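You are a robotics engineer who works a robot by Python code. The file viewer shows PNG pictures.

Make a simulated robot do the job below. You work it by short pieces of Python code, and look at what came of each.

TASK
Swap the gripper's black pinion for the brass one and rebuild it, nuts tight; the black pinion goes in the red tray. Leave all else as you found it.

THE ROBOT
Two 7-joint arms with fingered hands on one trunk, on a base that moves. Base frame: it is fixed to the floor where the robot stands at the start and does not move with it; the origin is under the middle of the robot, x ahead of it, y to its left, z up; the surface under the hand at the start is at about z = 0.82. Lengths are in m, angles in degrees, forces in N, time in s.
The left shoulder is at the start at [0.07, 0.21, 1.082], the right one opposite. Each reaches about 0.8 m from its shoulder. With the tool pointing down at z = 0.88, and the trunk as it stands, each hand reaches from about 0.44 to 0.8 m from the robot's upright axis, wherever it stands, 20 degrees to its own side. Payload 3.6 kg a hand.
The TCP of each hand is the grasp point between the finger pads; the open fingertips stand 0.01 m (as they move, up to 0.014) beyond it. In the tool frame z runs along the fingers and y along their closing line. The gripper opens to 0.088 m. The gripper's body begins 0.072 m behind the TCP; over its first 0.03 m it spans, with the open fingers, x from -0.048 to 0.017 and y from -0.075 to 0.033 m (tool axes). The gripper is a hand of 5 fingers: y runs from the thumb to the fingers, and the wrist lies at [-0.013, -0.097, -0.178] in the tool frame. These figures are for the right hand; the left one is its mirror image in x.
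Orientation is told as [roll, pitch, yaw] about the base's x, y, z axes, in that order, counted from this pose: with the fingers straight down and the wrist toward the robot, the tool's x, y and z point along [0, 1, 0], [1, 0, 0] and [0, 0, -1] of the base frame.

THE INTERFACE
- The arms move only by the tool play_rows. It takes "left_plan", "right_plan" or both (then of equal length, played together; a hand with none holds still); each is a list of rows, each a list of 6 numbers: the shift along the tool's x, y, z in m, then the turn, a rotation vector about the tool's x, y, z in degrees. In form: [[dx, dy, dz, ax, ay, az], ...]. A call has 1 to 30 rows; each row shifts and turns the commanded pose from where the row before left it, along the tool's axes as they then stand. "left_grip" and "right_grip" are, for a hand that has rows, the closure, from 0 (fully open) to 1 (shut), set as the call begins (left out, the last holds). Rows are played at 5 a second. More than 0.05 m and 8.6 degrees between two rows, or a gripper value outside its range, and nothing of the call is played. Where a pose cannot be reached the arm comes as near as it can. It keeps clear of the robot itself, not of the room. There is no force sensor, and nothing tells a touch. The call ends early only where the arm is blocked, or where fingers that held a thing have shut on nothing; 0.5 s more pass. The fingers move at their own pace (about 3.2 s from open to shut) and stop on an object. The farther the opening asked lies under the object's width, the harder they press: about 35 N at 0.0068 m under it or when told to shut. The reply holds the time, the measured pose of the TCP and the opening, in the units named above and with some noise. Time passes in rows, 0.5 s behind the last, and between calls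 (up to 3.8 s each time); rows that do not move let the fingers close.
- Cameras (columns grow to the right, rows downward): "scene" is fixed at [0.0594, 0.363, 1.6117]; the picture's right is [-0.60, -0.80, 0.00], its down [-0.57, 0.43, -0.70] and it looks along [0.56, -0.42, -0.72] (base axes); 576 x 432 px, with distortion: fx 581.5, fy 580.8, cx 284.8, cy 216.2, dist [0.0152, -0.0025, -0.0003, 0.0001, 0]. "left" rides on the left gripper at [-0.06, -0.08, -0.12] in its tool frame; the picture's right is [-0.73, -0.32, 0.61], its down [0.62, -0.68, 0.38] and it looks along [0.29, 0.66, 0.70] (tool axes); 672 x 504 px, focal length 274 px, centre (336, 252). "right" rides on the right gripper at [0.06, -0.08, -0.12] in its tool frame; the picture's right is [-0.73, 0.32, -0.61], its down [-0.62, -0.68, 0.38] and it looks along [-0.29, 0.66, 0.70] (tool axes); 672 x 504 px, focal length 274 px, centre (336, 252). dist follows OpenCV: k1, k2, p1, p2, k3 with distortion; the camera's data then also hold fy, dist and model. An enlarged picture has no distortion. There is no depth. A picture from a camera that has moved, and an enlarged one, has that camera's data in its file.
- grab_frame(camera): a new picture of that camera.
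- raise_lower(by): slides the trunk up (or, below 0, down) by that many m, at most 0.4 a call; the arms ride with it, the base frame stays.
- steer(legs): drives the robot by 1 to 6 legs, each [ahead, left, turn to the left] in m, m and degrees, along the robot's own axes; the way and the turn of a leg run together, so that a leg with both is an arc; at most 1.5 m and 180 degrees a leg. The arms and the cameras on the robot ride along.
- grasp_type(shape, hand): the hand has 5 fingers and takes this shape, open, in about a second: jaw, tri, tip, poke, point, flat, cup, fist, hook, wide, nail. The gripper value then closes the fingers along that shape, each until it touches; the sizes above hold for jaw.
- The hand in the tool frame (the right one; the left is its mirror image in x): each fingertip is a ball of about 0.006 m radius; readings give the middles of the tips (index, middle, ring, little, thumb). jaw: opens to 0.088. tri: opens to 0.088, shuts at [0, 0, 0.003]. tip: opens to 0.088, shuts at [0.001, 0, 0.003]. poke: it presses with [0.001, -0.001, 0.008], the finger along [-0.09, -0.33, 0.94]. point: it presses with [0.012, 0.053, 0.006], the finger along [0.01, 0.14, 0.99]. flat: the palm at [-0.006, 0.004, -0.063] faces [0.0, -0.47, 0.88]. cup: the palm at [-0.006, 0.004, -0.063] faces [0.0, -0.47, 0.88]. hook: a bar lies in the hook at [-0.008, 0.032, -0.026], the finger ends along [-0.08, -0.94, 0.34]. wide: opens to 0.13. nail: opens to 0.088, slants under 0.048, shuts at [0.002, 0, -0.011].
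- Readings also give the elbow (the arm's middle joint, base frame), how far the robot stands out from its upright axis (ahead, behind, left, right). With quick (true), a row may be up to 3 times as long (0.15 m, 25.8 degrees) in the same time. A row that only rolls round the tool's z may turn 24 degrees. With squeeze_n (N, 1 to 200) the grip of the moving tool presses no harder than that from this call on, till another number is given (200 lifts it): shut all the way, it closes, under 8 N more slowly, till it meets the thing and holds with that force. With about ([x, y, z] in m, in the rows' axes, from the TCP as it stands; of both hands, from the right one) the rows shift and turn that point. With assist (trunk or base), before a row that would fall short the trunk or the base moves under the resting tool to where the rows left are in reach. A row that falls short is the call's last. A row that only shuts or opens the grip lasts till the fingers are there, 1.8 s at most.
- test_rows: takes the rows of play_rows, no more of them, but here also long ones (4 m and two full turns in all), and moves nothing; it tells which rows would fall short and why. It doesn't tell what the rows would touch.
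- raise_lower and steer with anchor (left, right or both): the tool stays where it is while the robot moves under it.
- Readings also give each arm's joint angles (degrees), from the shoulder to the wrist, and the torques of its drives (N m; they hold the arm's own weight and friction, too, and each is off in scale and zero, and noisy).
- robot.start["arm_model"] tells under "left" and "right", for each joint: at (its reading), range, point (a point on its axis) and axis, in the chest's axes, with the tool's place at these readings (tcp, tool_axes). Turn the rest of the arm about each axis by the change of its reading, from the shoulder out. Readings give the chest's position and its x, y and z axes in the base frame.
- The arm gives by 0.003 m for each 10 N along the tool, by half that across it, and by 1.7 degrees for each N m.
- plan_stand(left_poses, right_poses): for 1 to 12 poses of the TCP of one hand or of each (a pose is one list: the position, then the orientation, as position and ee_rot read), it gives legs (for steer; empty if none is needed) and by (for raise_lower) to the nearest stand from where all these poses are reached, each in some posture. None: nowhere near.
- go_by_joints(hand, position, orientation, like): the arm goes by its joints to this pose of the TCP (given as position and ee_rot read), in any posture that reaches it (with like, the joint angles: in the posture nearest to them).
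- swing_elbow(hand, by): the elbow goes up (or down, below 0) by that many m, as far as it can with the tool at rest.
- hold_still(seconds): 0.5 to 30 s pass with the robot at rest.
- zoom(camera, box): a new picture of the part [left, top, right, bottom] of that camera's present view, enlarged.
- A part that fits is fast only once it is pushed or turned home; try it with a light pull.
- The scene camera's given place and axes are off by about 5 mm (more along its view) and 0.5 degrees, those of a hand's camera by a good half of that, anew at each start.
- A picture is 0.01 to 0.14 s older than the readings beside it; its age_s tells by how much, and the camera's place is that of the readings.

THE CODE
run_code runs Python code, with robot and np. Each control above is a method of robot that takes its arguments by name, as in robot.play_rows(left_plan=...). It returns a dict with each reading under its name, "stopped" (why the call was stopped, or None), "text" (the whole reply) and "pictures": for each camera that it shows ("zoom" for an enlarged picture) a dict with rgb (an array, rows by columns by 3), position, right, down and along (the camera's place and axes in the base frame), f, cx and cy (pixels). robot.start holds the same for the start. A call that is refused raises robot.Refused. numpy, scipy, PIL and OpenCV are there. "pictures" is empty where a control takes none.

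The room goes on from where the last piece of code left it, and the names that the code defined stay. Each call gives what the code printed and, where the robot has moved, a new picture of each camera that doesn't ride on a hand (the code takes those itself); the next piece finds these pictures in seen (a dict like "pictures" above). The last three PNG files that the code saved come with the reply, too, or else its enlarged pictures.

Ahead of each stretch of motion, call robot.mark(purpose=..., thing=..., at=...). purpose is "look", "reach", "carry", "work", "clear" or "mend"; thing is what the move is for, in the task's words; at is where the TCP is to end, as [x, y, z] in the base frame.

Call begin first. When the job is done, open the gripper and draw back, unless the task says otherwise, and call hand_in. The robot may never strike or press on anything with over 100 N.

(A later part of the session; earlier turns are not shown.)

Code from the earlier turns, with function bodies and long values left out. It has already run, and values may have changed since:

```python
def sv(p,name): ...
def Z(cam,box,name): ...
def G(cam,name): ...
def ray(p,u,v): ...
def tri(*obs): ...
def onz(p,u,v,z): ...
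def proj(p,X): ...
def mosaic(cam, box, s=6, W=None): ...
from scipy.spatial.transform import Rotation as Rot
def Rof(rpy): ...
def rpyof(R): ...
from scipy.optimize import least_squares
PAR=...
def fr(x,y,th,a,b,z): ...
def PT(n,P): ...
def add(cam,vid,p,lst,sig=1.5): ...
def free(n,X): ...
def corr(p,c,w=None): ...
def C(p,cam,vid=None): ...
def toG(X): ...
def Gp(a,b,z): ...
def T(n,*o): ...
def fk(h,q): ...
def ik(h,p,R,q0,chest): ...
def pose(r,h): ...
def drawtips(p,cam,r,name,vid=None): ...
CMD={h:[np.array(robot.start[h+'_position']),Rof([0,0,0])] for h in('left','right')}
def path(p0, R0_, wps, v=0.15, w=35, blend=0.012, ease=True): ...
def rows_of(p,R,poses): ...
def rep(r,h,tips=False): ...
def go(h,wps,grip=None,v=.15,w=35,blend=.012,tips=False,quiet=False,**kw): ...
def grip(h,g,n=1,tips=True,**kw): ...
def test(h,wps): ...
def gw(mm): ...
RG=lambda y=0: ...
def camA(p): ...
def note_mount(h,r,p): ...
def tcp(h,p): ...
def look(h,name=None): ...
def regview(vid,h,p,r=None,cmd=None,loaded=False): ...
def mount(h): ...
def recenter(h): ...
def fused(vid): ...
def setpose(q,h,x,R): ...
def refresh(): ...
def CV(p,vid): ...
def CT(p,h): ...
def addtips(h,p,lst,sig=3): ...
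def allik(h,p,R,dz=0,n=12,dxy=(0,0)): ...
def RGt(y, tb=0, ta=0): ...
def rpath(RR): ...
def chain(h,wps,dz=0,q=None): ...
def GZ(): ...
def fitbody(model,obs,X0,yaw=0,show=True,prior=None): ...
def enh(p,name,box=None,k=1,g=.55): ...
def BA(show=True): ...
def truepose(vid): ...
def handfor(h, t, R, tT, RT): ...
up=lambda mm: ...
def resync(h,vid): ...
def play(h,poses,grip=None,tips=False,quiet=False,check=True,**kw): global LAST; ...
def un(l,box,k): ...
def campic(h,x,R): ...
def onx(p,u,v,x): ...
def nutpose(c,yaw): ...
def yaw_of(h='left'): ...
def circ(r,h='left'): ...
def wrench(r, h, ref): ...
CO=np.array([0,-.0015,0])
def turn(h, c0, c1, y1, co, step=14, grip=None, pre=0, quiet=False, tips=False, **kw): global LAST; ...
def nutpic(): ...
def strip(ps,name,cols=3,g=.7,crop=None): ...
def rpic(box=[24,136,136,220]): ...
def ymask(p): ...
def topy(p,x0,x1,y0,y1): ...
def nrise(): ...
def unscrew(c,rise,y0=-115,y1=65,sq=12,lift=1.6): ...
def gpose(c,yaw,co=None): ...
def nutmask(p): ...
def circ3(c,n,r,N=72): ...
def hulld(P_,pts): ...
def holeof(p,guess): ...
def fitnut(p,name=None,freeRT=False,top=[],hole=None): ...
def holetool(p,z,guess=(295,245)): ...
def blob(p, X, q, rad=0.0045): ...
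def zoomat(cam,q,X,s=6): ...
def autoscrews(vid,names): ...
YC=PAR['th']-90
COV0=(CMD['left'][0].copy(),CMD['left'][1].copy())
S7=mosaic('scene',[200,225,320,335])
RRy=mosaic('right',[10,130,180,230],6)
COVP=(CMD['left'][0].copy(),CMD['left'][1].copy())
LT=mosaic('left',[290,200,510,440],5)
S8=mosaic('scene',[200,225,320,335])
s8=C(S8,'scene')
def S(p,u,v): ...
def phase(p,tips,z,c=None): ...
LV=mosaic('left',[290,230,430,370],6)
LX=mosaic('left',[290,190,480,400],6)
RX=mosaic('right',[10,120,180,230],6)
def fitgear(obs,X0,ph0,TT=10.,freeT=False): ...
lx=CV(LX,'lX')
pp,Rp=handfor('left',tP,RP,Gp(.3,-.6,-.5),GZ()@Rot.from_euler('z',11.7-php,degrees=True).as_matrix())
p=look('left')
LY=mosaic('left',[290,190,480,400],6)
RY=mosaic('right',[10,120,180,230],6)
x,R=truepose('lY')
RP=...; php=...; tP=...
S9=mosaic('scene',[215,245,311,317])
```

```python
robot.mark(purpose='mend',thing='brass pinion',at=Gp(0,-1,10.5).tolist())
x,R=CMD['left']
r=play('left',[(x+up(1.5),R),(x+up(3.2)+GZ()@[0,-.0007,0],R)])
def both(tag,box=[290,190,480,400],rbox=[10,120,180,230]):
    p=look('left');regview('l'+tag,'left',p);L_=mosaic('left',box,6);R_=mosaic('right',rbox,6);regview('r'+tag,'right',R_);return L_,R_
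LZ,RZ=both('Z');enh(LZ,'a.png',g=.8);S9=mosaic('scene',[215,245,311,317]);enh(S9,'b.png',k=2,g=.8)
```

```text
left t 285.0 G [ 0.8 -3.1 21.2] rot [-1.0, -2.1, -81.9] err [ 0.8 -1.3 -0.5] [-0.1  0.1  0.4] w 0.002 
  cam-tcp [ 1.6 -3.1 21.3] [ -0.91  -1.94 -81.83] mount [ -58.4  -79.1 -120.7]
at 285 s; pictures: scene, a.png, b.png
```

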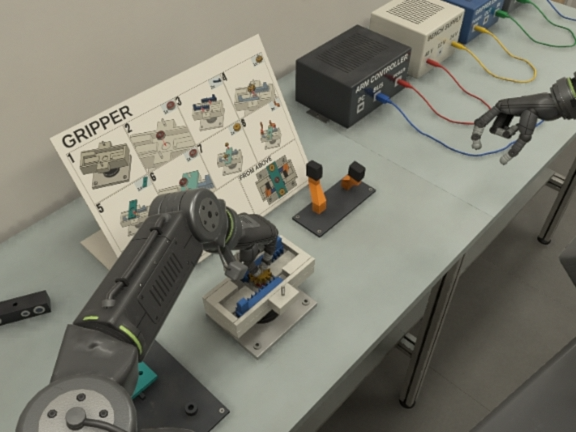

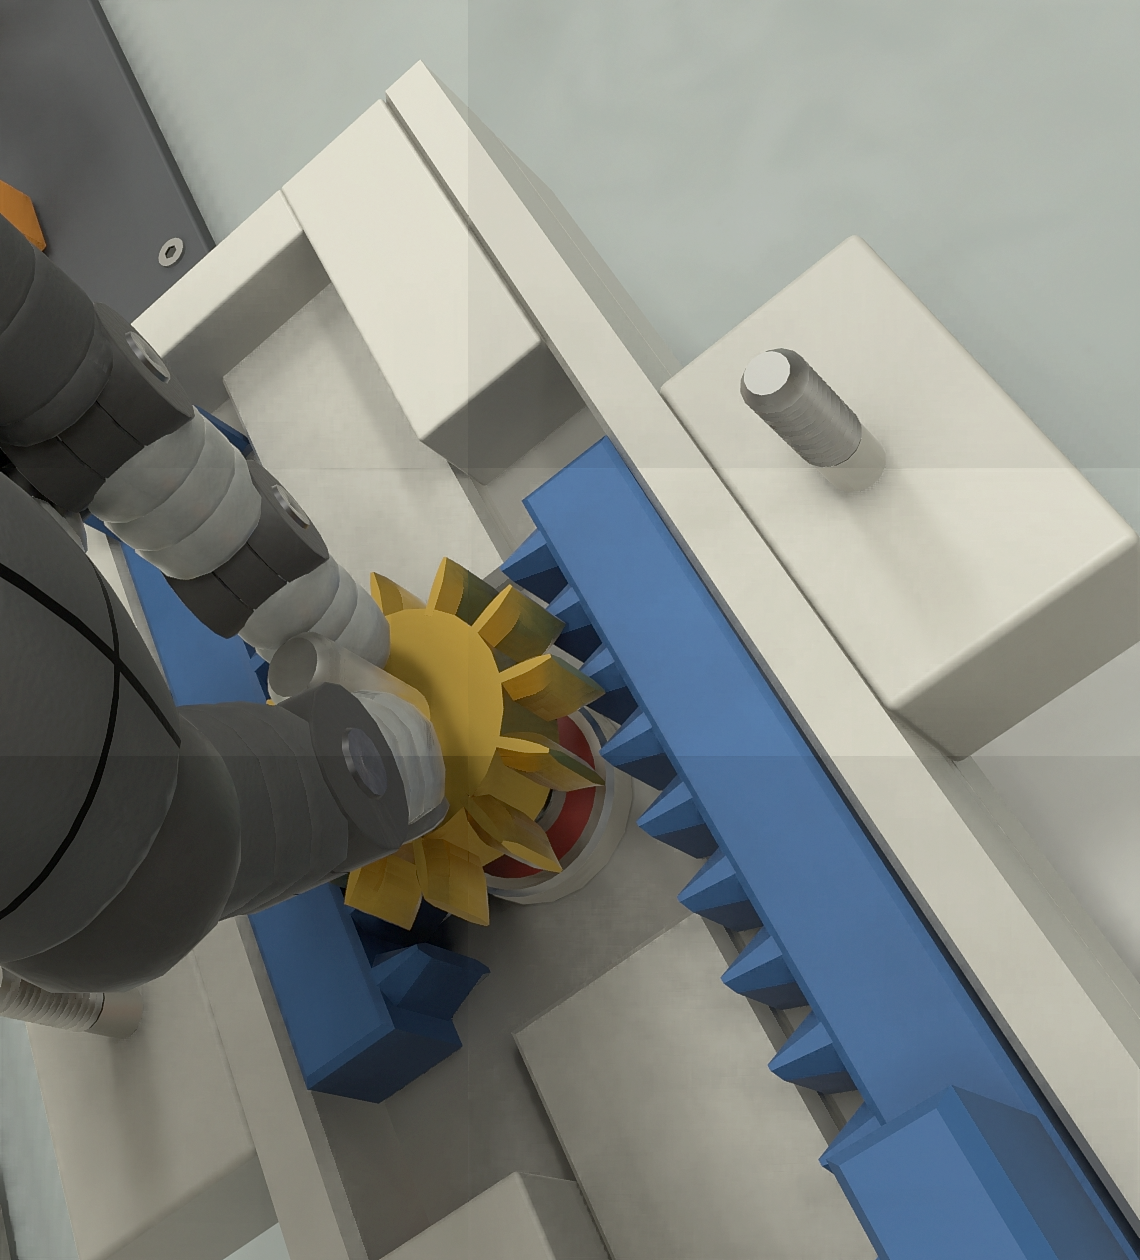

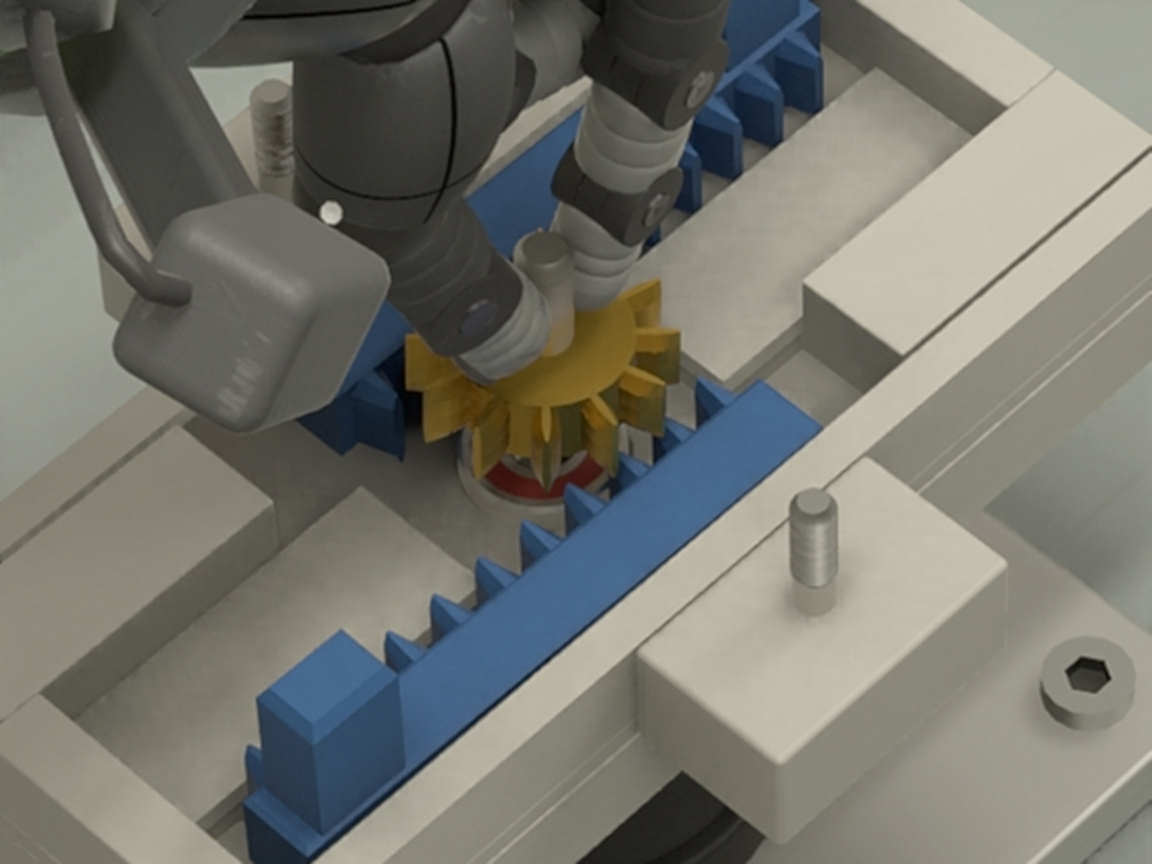

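```python
add('left','lZ',LZ,[(('stud',-1,0),767,372),(('body',-1,-1),421,59),(('rs',-1,1),171,252)],1.4)
BA(False);x,R=truepose('lZ');print(toG(x),rpyof(R))
h2=lambda l:[((u+.5)/2-.5,(v+.5)/2-.5) for u,v in l]
tP,RP,php=fitgear([(CV(LZ,'lZ'),dict(t=[(372,572),(445,557),(511,584),(551,654),(548,750),(345,902)],b=[(565,618),(605,692),(603,784),(561,871),(488,926),(411,930)],s=[(294,663)])),
  (C(S9,'scene'),dict(t=h2([(660,281),(679,333),(666,383),(615,422),(547,432),(405,336)]),b=h2([(547,489),(477,479),(425,442),(407,389)]),s=h2([(543,249)])))],Gp(0,-1,10.5),15,TT=10.6)
lz=CV(LZ,'lZ')
print('near roots',[toG(onz(lz,u,v,PAR['zb']-.001))[:2].tolist() for u,v in[(545,541),(578,598),(613,658),(649,722),(688,792),(730,868),(775,948),(822,1036)]])
print('far roots',[toG(onz(*S(s8,u,v),PAR['zb']-.001))[:2].tolist() for u,v in[(412,462),(445,436),(477,410),(510,385),(542,360)]])
```

```text
[ 1.2 -2.1 21.2] [ -0.93346111  -2.00770689 -81.83727448]
gear top [ 0.6 -1.3  9.9] lean [ 3.2 -0.4] phase 16.2 T 10.6 stub [ 0.8 -0.5 -6.1] res [0, 0, 0, -1, -1, 0, -2, 0, -1, -1, -1, 1, 1, 5, 1, 0, 2, 0, 0, 0, 0, -1, -2, 0, 0, 3, 0, -1, 1, -1, -1, 1, 0, 1, 0, 4, 0, 0, -1, 2, -1, 1, 0, 0, -1, 0, 1, 0, 0, -1]
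near roots [[-18.4, -14.9], [-18.5, -7.1], [-18.4, 0.7], [-18.2, 8.4], [-18.1, 16.2], [-17.9, 24.0], [-17.8, 31.8], [-17.4, 39.6]]
far roots [[18.4, 13.1], [18.3, 5.3], [18.4, -2.4], [18.1, -10.2], [18.0, -17.9]]
at 285 s; pictures: none, as the robot has not moved
```

```python
robot.mark(purpose='carry',thing='brass pinion',at=Gp(0,0,10.5).tolist())
gb=tP-RP[:,2]*.0106
pp,Rp=handfor('left',gb,RP,Gp(0,-1.4,-11.1),GZ()@Rot.from_euler('zx',[10.5-php,.8],degrees=True).as_matrix());print(toG(pp),rpyof(Rp))
r=play('left',path(*CMD['left'],[(pp+up(11),Rp)],v=.015,w=12)+[(pp+up(10.3),Rp),(pp+up(9),Rp),(pp+up(7.6),Rp)])
LZ,RZ=both('Z2');enh(LZ,'a.png',g=.8);S9=mosaic('scene',[215,245,311,317]);enh(S9,'b.png',k=2,g=.8);enh(RZ,'c.png',[400,240,700,460],4,.8)
```

```text
[-0.5 -1.5 11.3] [ -1.23986914  -4.61269403 -88.02086395]
left t 286.8 G [-1.2 -2.1 18.7] rot [-1.5, -4.7, -87.6] err [-0.7 -0.6 -0.2] [-0.3 -0.1  0.4] w 0.0021 
  cam-tcp [ 0.6 -2.6 19.4] [ -1.57  -4.74 -87.54] mount [ -57.   -79.2 -121.1]
at 287 s; pictures: scene, a.png, b.png, c.png
```

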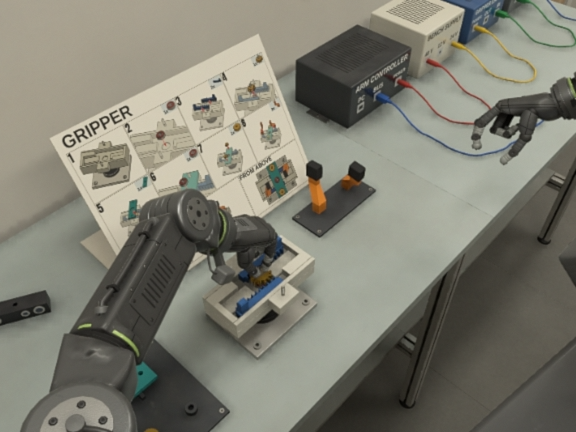

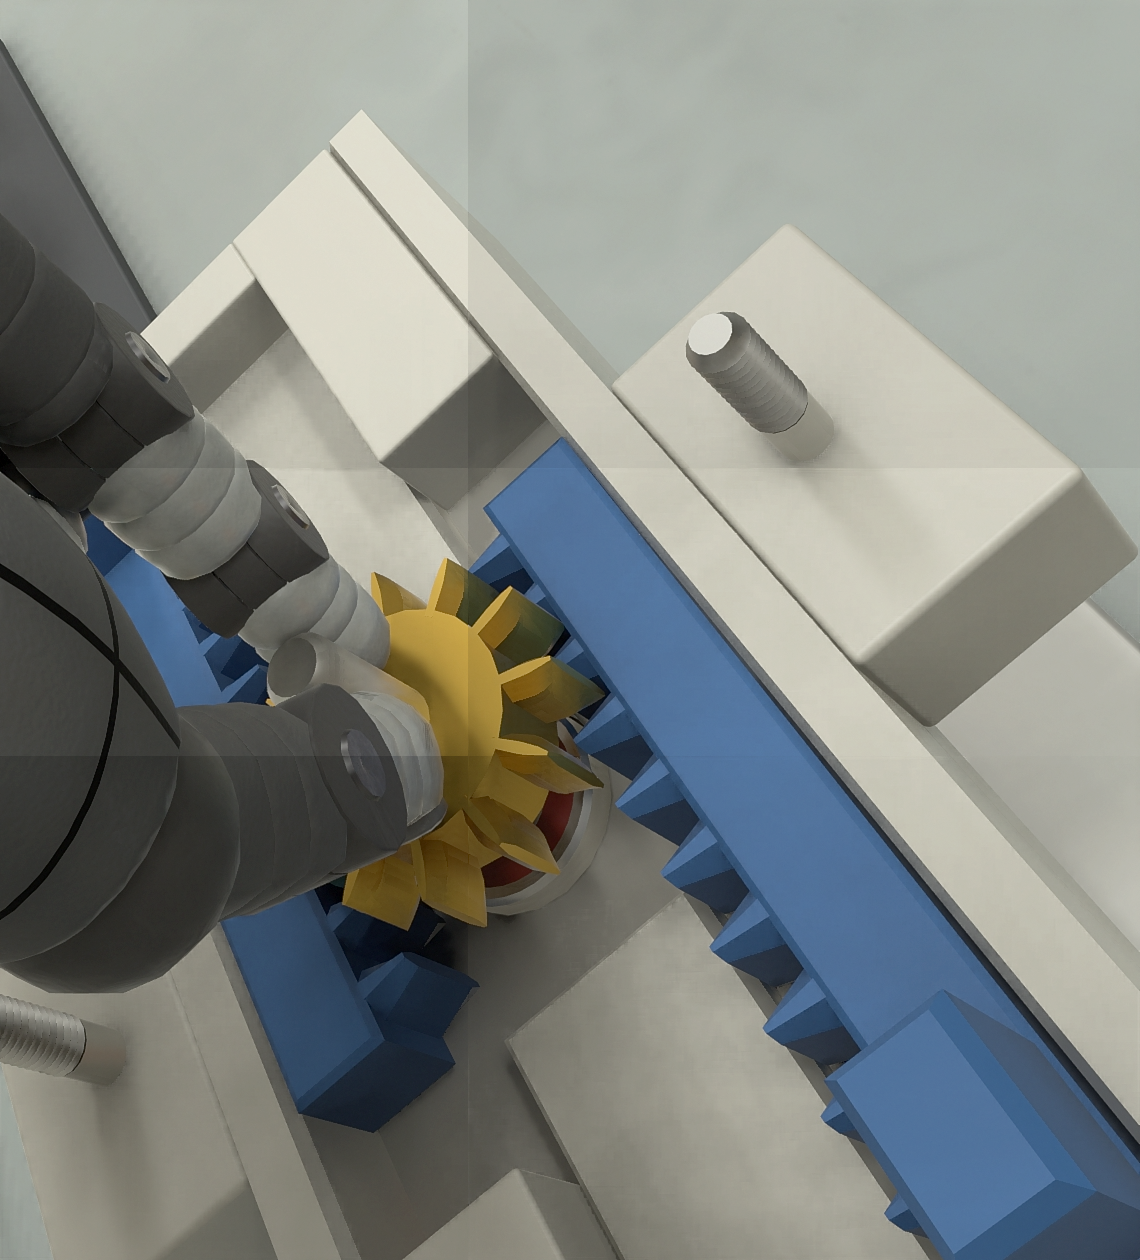

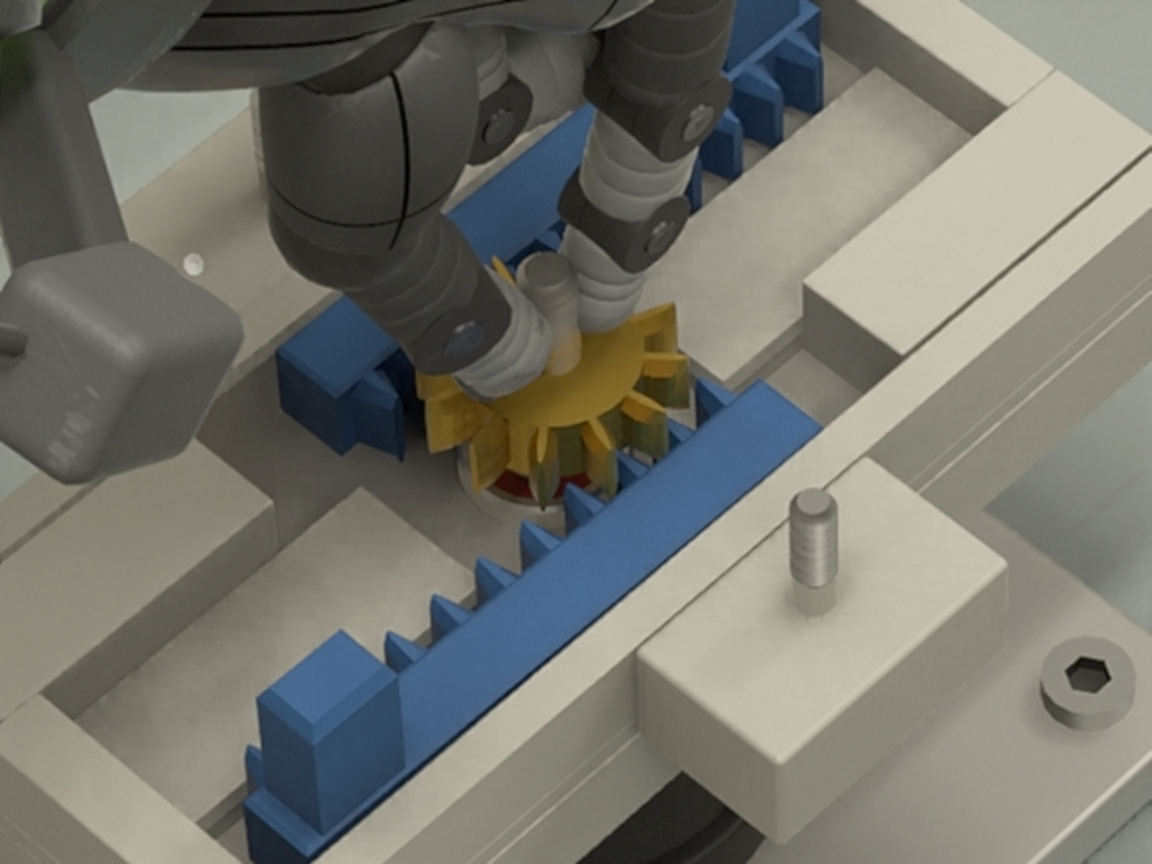

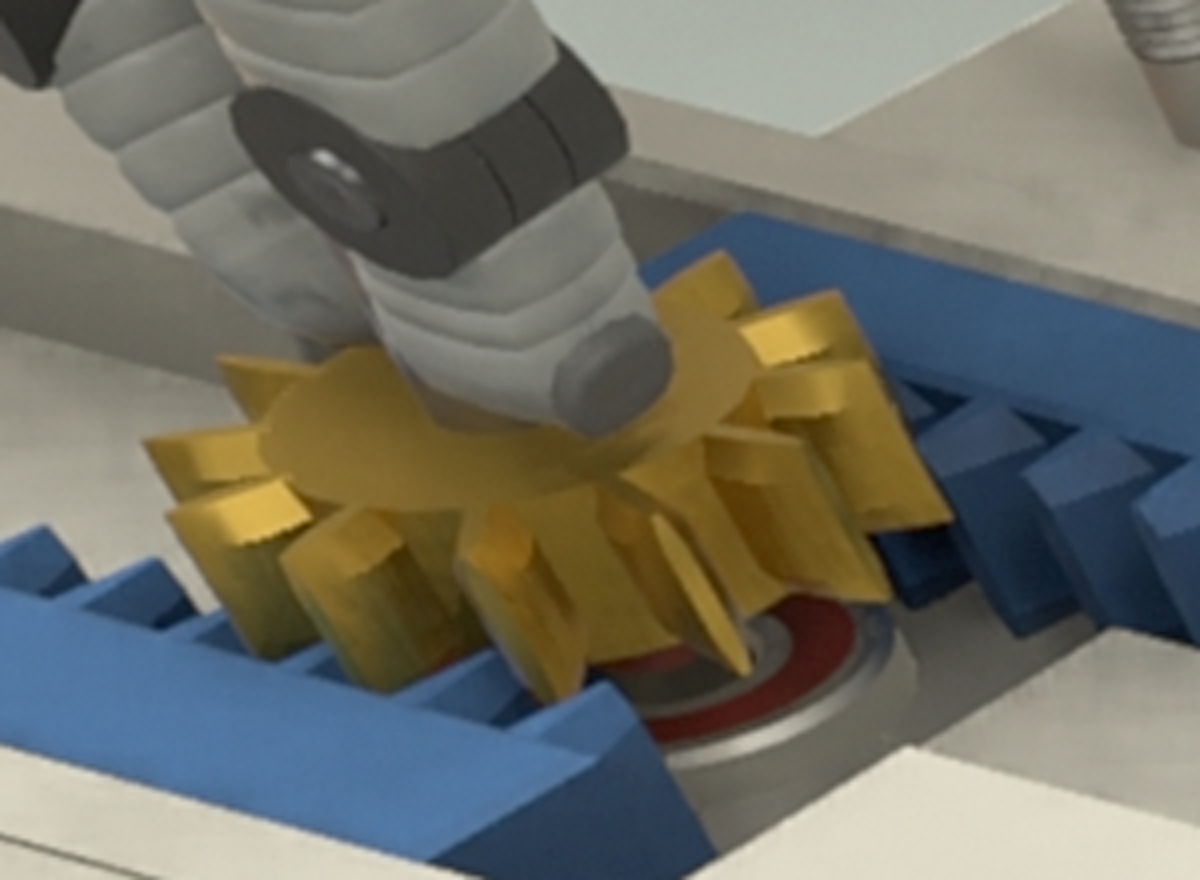

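```python
add('left','lZ2',LZ,[(('stud',-1,0),710,333),(('body',-1,-1),361,110)],1.4)
BA(False)
tP,RP,php=fitgear([(CV(LZ,'lZ2'),dict(t=[(373,572),(445,558),(511,586),(550,657),(546,754),(343,903)],b=[(603,787),(559,873),(486,927),(408,931)],s=[(292,665)])),
  (C(S9,'scene'),dict(t=h2([(674,303),(688,356),(667,407),(612,444),(541,452),(493,258)]),b=h2([(543,510),(474,494),(430,452)]),s=h2([(547,270)])))],Gp(0,-1.4,7.5),10.5,TT=10.6)
st=toG(tP-RP[:,2]*.016);d=GZ()@np.array([.3-st[0],-.2-st[1],0])/1e3;print(d);assert np.linalg.norm(d)<.0025
x,R=CMD['left']
r=play('left',[(x+d*.6-up(.8),R),(x+d-up(1.8),R),(x+d-up(3),R),(x+d-up(4.6),R),(x+d-up(6.2),R),(x+d-up(7.6),R)],tips=True)
LZ,RZ=both('Z3');enh(LZ,'a.png',g=.8);S9=mosaic('scene',[215,245,311,317]);enh(S9,'b.png',k=2,g=.8);enh(RZ,'c.png',[400,240,700,460],4,.8)
```

```text
gear top [-0.9 -1.2  7.4] lean [0.8 0.4] phase 9.9 T 10.6 stub [-1.  -1.  -8.6] res [0, 0, 0, -1, -1, 0, -2, -1, -1, -3, -1, 1, 1, -1, 0, 1, -1, 0, -1, 0, 1, 2, 1, 1, 0, 2, -1, 3, -1, 3, -1, 5, 1, 0, -1, 2, 0, 1, 0, 1, 1, 1, 0, 0]
[0.00115226 0.00100115 0.        ]
left t 288.6 G [ 0.6 -1.3 11.1] rot [-1.5, -4.7, -87.6] err [-0.2 -0.6 -0.1] [-0.3 -0.1  0.4] w 0.0029 
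  tips [[-0.9, 6.3, 4.0], [7.3, -1.3, -48.6], [20.9, -4.1, -55.0], [31.6, -5.1, -59.0], [-0.2, -9.4, 1.8]] 
  q [96.2, 39.1, -97.3, 90.4, 124.9, -55.6, -46.8] tq [15.29, -0.01, 6.53, -0.5, 0.41, 0.4, 0.04] elbow [0.327, 0.3791, 1.1055] chest [0.0021, -0.0004, 1.0813]
  cam-tcp [ 1.  -1.3 10.3] [ -1.43  -4.69 -87.52] mount [ -58.8  -79.5 -119.6]
at 289 s; pictures: scene, a.png, b.png, c.png
```

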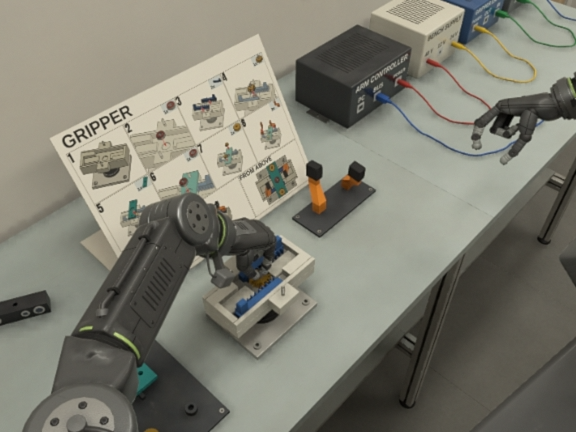

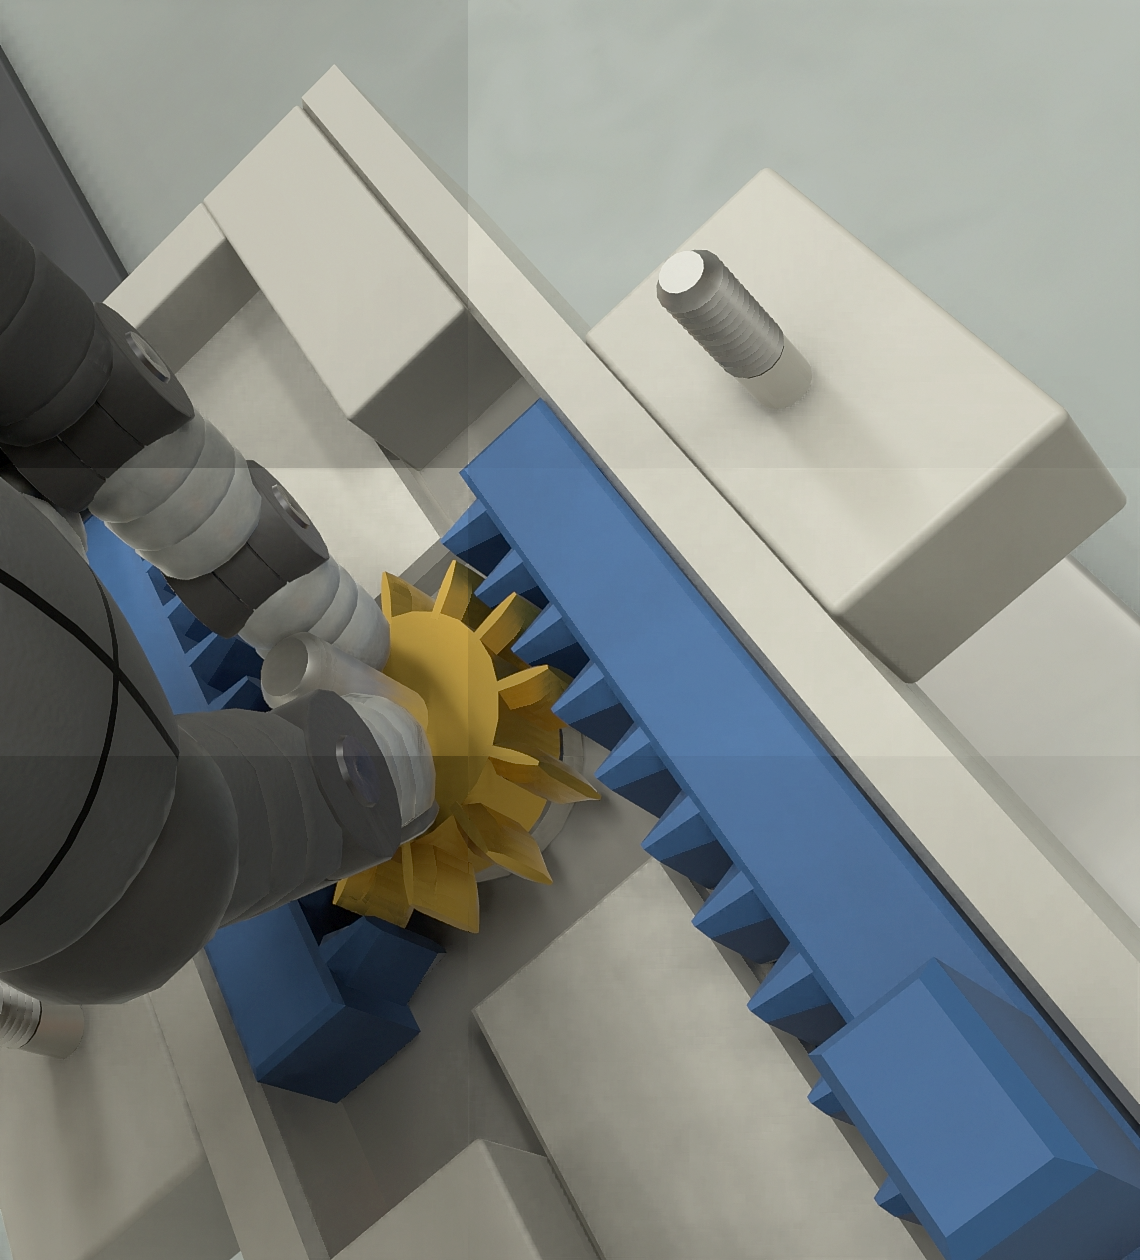

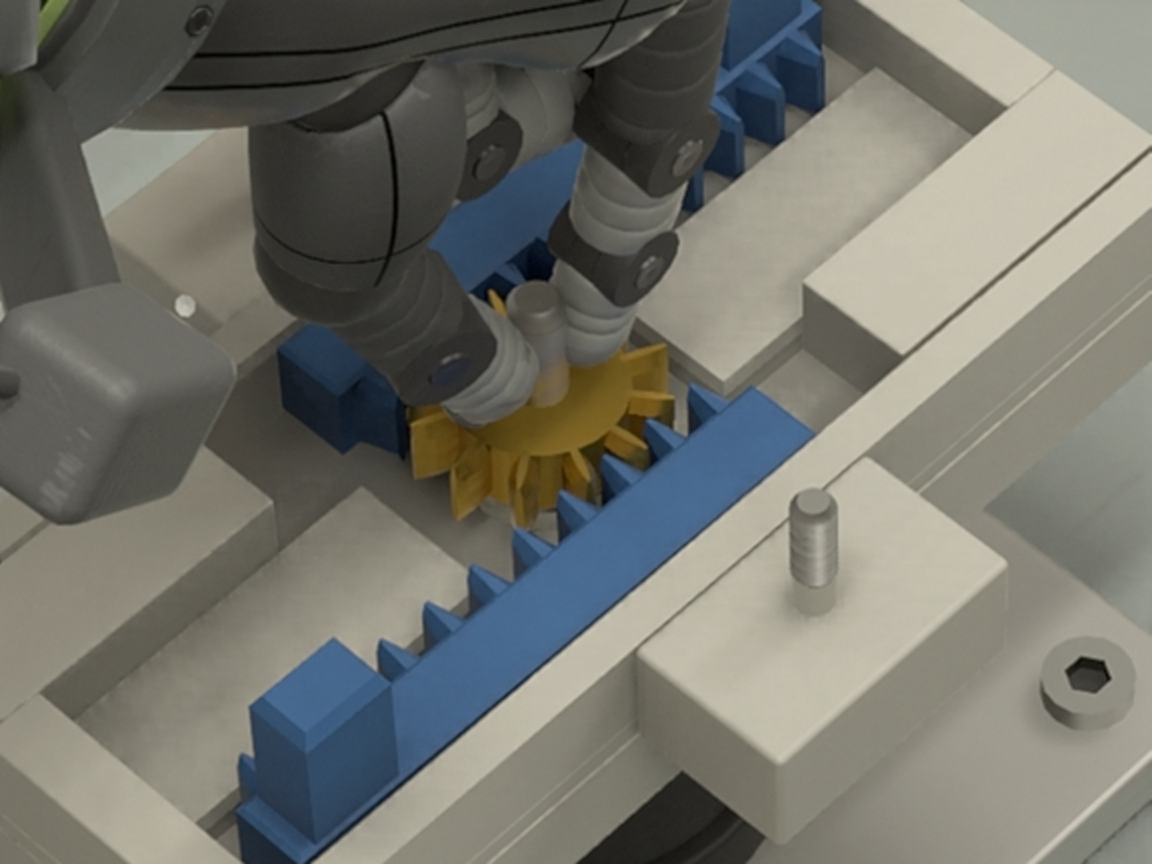

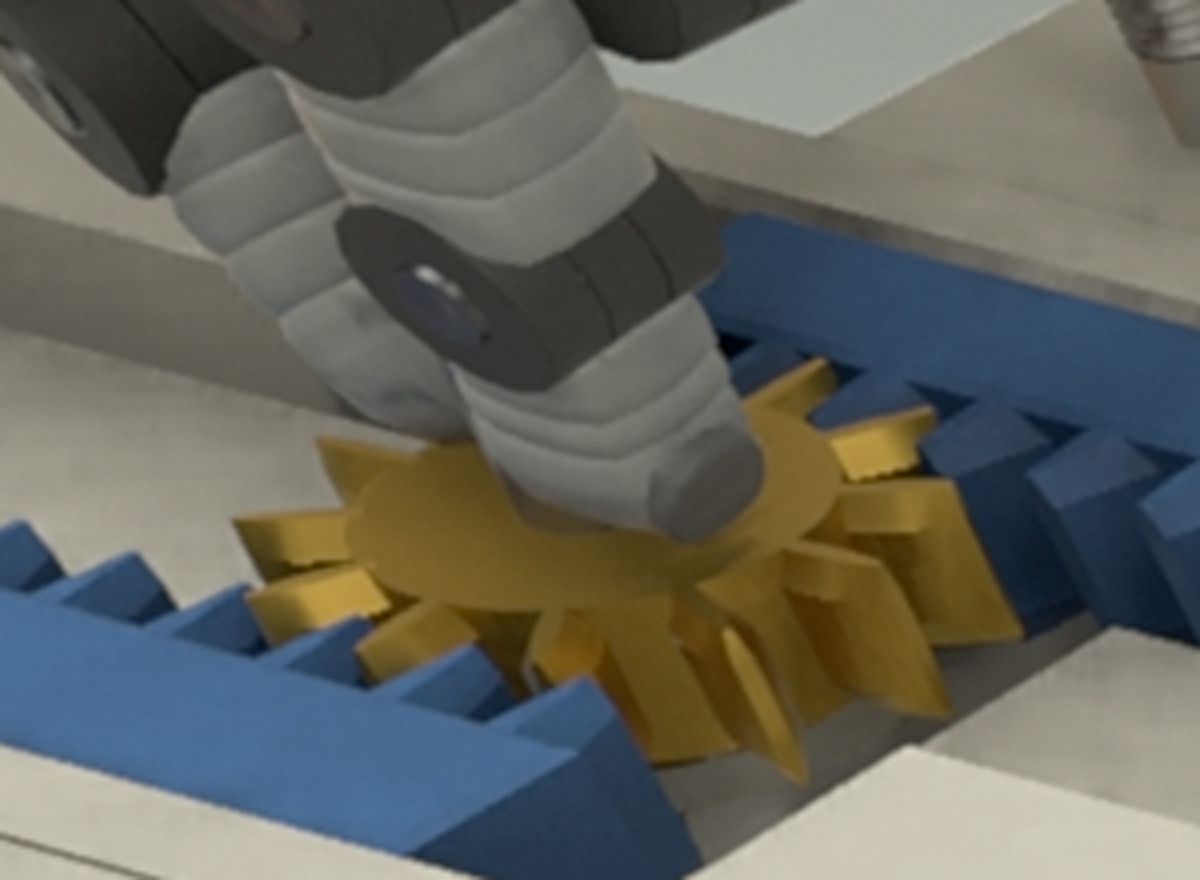

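```python
robot.mark(purpose='clear',thing='brass pinion',at=Gp(0,0,45).tolist())
r=grip('left',gw(24),1,tips=False)
x,R=CMD['left']
r=go('left',[(x+up(26),R)],v=.1,quiet=True)
robot.mark(purpose='reach',thing="gripper's cover",at=COVP[0].tolist())
r=go('left',[gpose(Gp(6,40,52),YC+12,CO),gpose(Gp(32,200,22),YC+72,CO),(COVP[0]+up(42),COVP[1])],grip=gw(75),v=.18,w=40,blend=.015,quiet=True)
LAST=robot.grasp_type(shape='tri',hand='left')
r=go('left',[(COVP[0]+up(.3),COVP[1])],grip=gw(56),v=.05,tips=True)
p=look('left');LO2=mosaic('left',[280,130,600,430],3);enh(LO2,'a.png',g=.7)
S10=mosaic('scene',[200,225,320,335]);enh(S10,'b.png',k=1.5,g=.7);RRz=mosaic('right',[10,130,180,230],6);enh(RRz,'c.png',g=.7)
```

```text
left t 290.2 G [ 0.6 -1.3 11.4] rot [-1.5, -4.7, -87.6] err [-0.2 -0.6  0.2] [-0.3 -0.1  0.4] w 0.0255 
left t 297.4 G [ 40.7 257.9 -69. ] rot [0.1, 0.0, 9.6] err [-2.4 -0.5 -0.9] [0.1 0.  0.2] w 0.0569 
  tips [[-6.4, 32.6, 3.9], [6.9, 34.3, 3.2], [20.9, -5.7, -45.4], [30.9, -6.6, -50.4], [0.6, -35.2, 3.7]] 
  q [109.8, 69.6, -125.3, 114.8, 52.8, -53.9, 70.2] tq [9.33, -3.39, 5.83, 0.02, -0.43, 0.2, 0.07] elbow [0.1966, 0.488, 1.1103] chest [0.002, 0.0001, 1.0804]
  cam-tcp [ 41.  257.6 -70. ] [-0.    0.13  9.62] mount [ -59.1  -78.9 -119.7]
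at 297 s; pictures: scene, a.png, b.png, c.png
```

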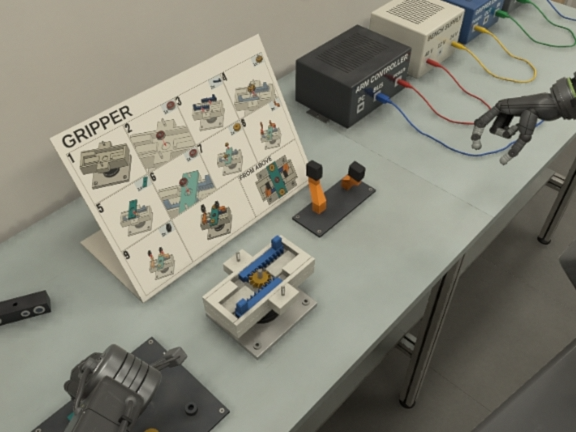

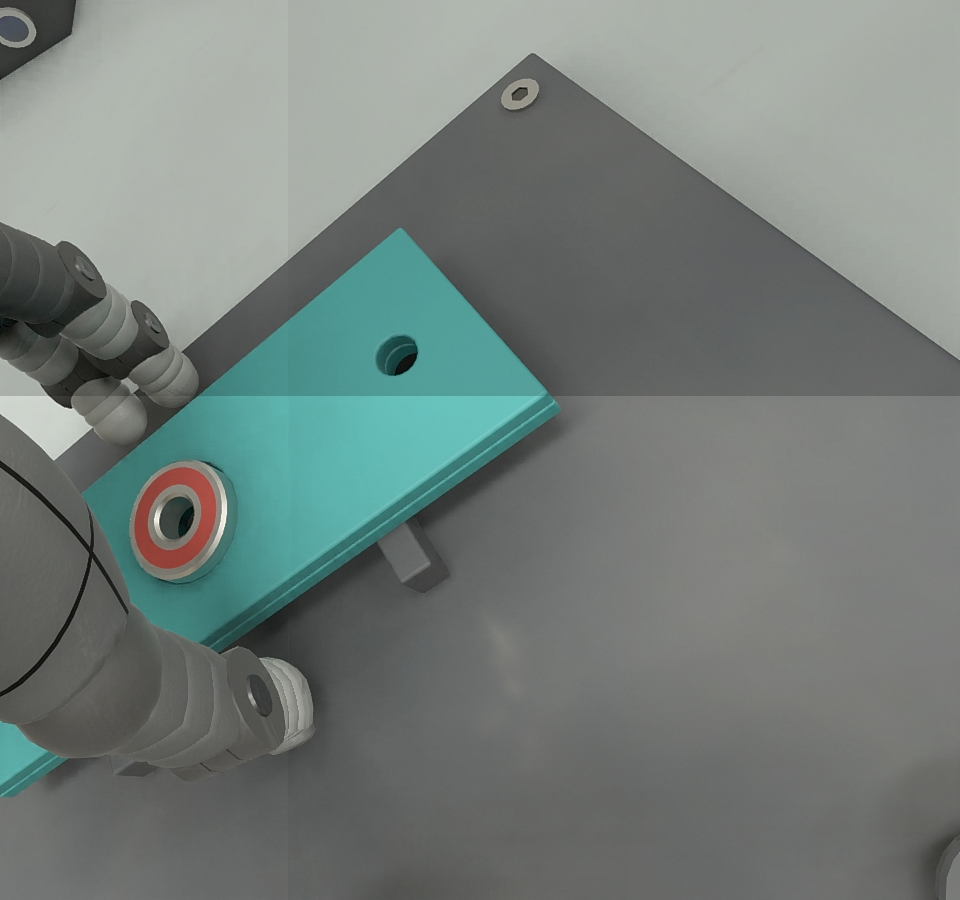

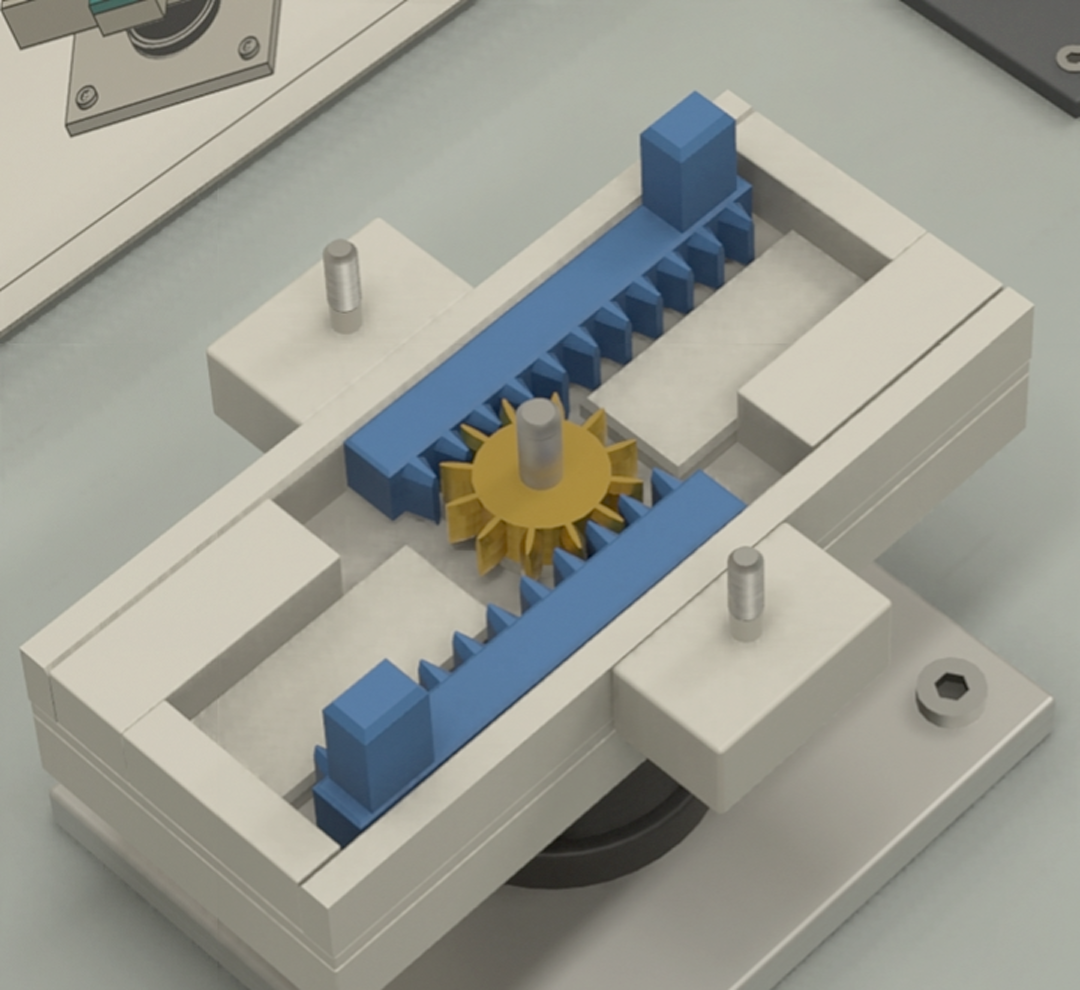

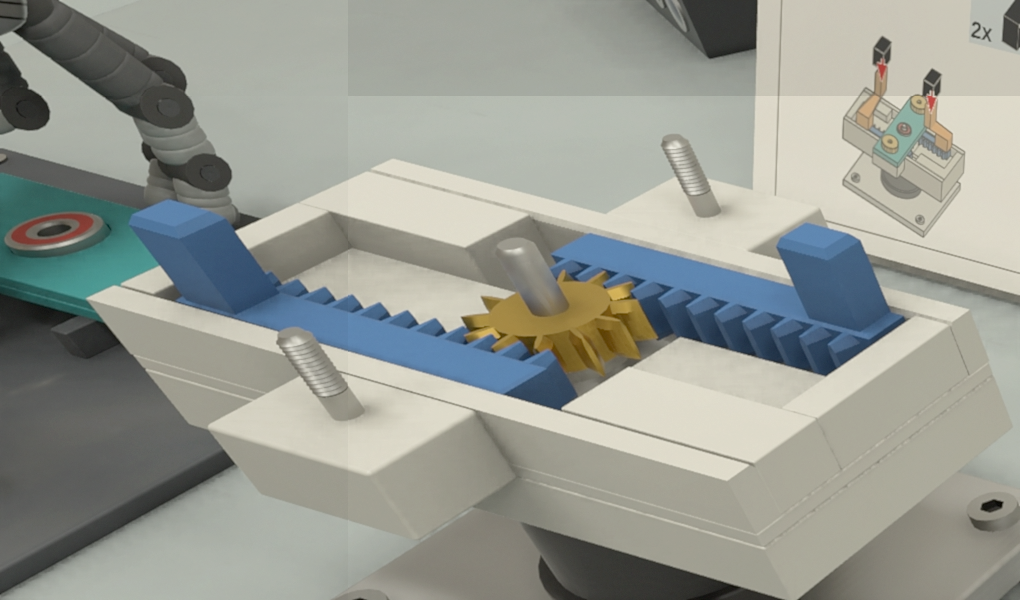

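```python
regview('rz','right',RRz);add('right','rz',RRz,[(('stud',-1,0),290,333),(('stud',1,0),672,138),(('body',-1,1),87,298),(('body',-1,-1),730,480),(('body',1,-1),968,309),(('screw',1,-1),993,507)],1.4);BA(False)
T('brass top',S(C(S10,'scene'),539,411),(CV(RRz,'rz'),514,244));T('black top',S(C(S7,'scene'),537,417),(CV(RRy,'rz'),508,244))
x,R=CMD['left'];x=x+GZ()@[.0005,.0013,0]
r=play('left',[(x,R)]*6,grip=1,squeeze_n=16,tips=True)
robot.mark(purpose='carry',thing="gripper's cover",at=Gp(0,0,7).tolist())
r=go('left',[(x+up(10),R)],v=.04,quiet=True);assert LAST['left_width']>.028
r=go('left',[gpose(Gp(38,250,-15),YC+88,CO),gpose(Gp(28,175,40),YC+62,CO),gpose(Gp(2,14,47),YC+2,CO),(COV0[0]+up(25.5),COV0[1])],v=.13,w=34,blend=.015,tips=True)
Lc,Rc=both('c1',[265,180,510,440],[10,110,180,230]);enh(Lc,'a.png',k=.75,g=.8);enh(Rc,'b.png',g=.8);S11=mosaic('scene',[210,230,316,317]);enh(S11,'c.png',k=1.5,g=.8)
```

```text
brass top [ 0.6 -0.7 15.5] [0.5208 0.0625 0.9246] [0.0, 0.0]
black top [ 0.1  0.4 15.5] [0.5201 0.0635 0.9246] [0.0, 0.0]
left t 299.1 G [ 42.4 258.8 -69.2] rot [0.1, 0.0, 9.6] err [-1.2 -0.9 -1.1] [0.1 0.  0.2] w 0.0347 
  tips [[-8.2, 22.2, 2.9], [7.4, 22.6, 3.2], [21.6, -5.6, -50.0], [30.3, -5.9, -55.2], [0.3, -26.2, 2.8]] 
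  q [109.9, 69.6, -125.2, 114.6, 53.0, -53.7, 69.9] tq [10.28, -3.05, 6.06, -0.31, -0.34, 0.18, 0.01] elbow [0.1942, 0.493, 1.1095] chest [0.0021, 0.0001, 1.0804]
left t 304.6 G [-0.1 -2.6 31.1] rot [-0.1, 0.0, -80.2] err [ 0.5 -1.  -0.2] [-0.1  0.   0.4] w 0.0341 
  tips [[-6.5, 23.3, 2.7], [7.4, 22.6, 3.2], [20.3, -4.0, -54.4], [31.3, -4.7, -58.4], [0.3, -26.2, 2.8]] 
  q [103.4, 38.7, -101.7, 94.8, 118.9, -53.1, -32.3] tq [14.08, -0.39, 6.64, -0.9, 0.35, 0.38, 0.0] elbow [0.321, 0.3813, 1.135] chest [0.0025, -0.0011, 1.0806]
  cam-tcp [-0.5 -2.4 31.2] [-1.000e-02  5.000e-02 -8.004e+01] mount [ -59.8  -79.4 -120.5]
at 305 s; pictures: scene, a.png, b.png, c.png
```

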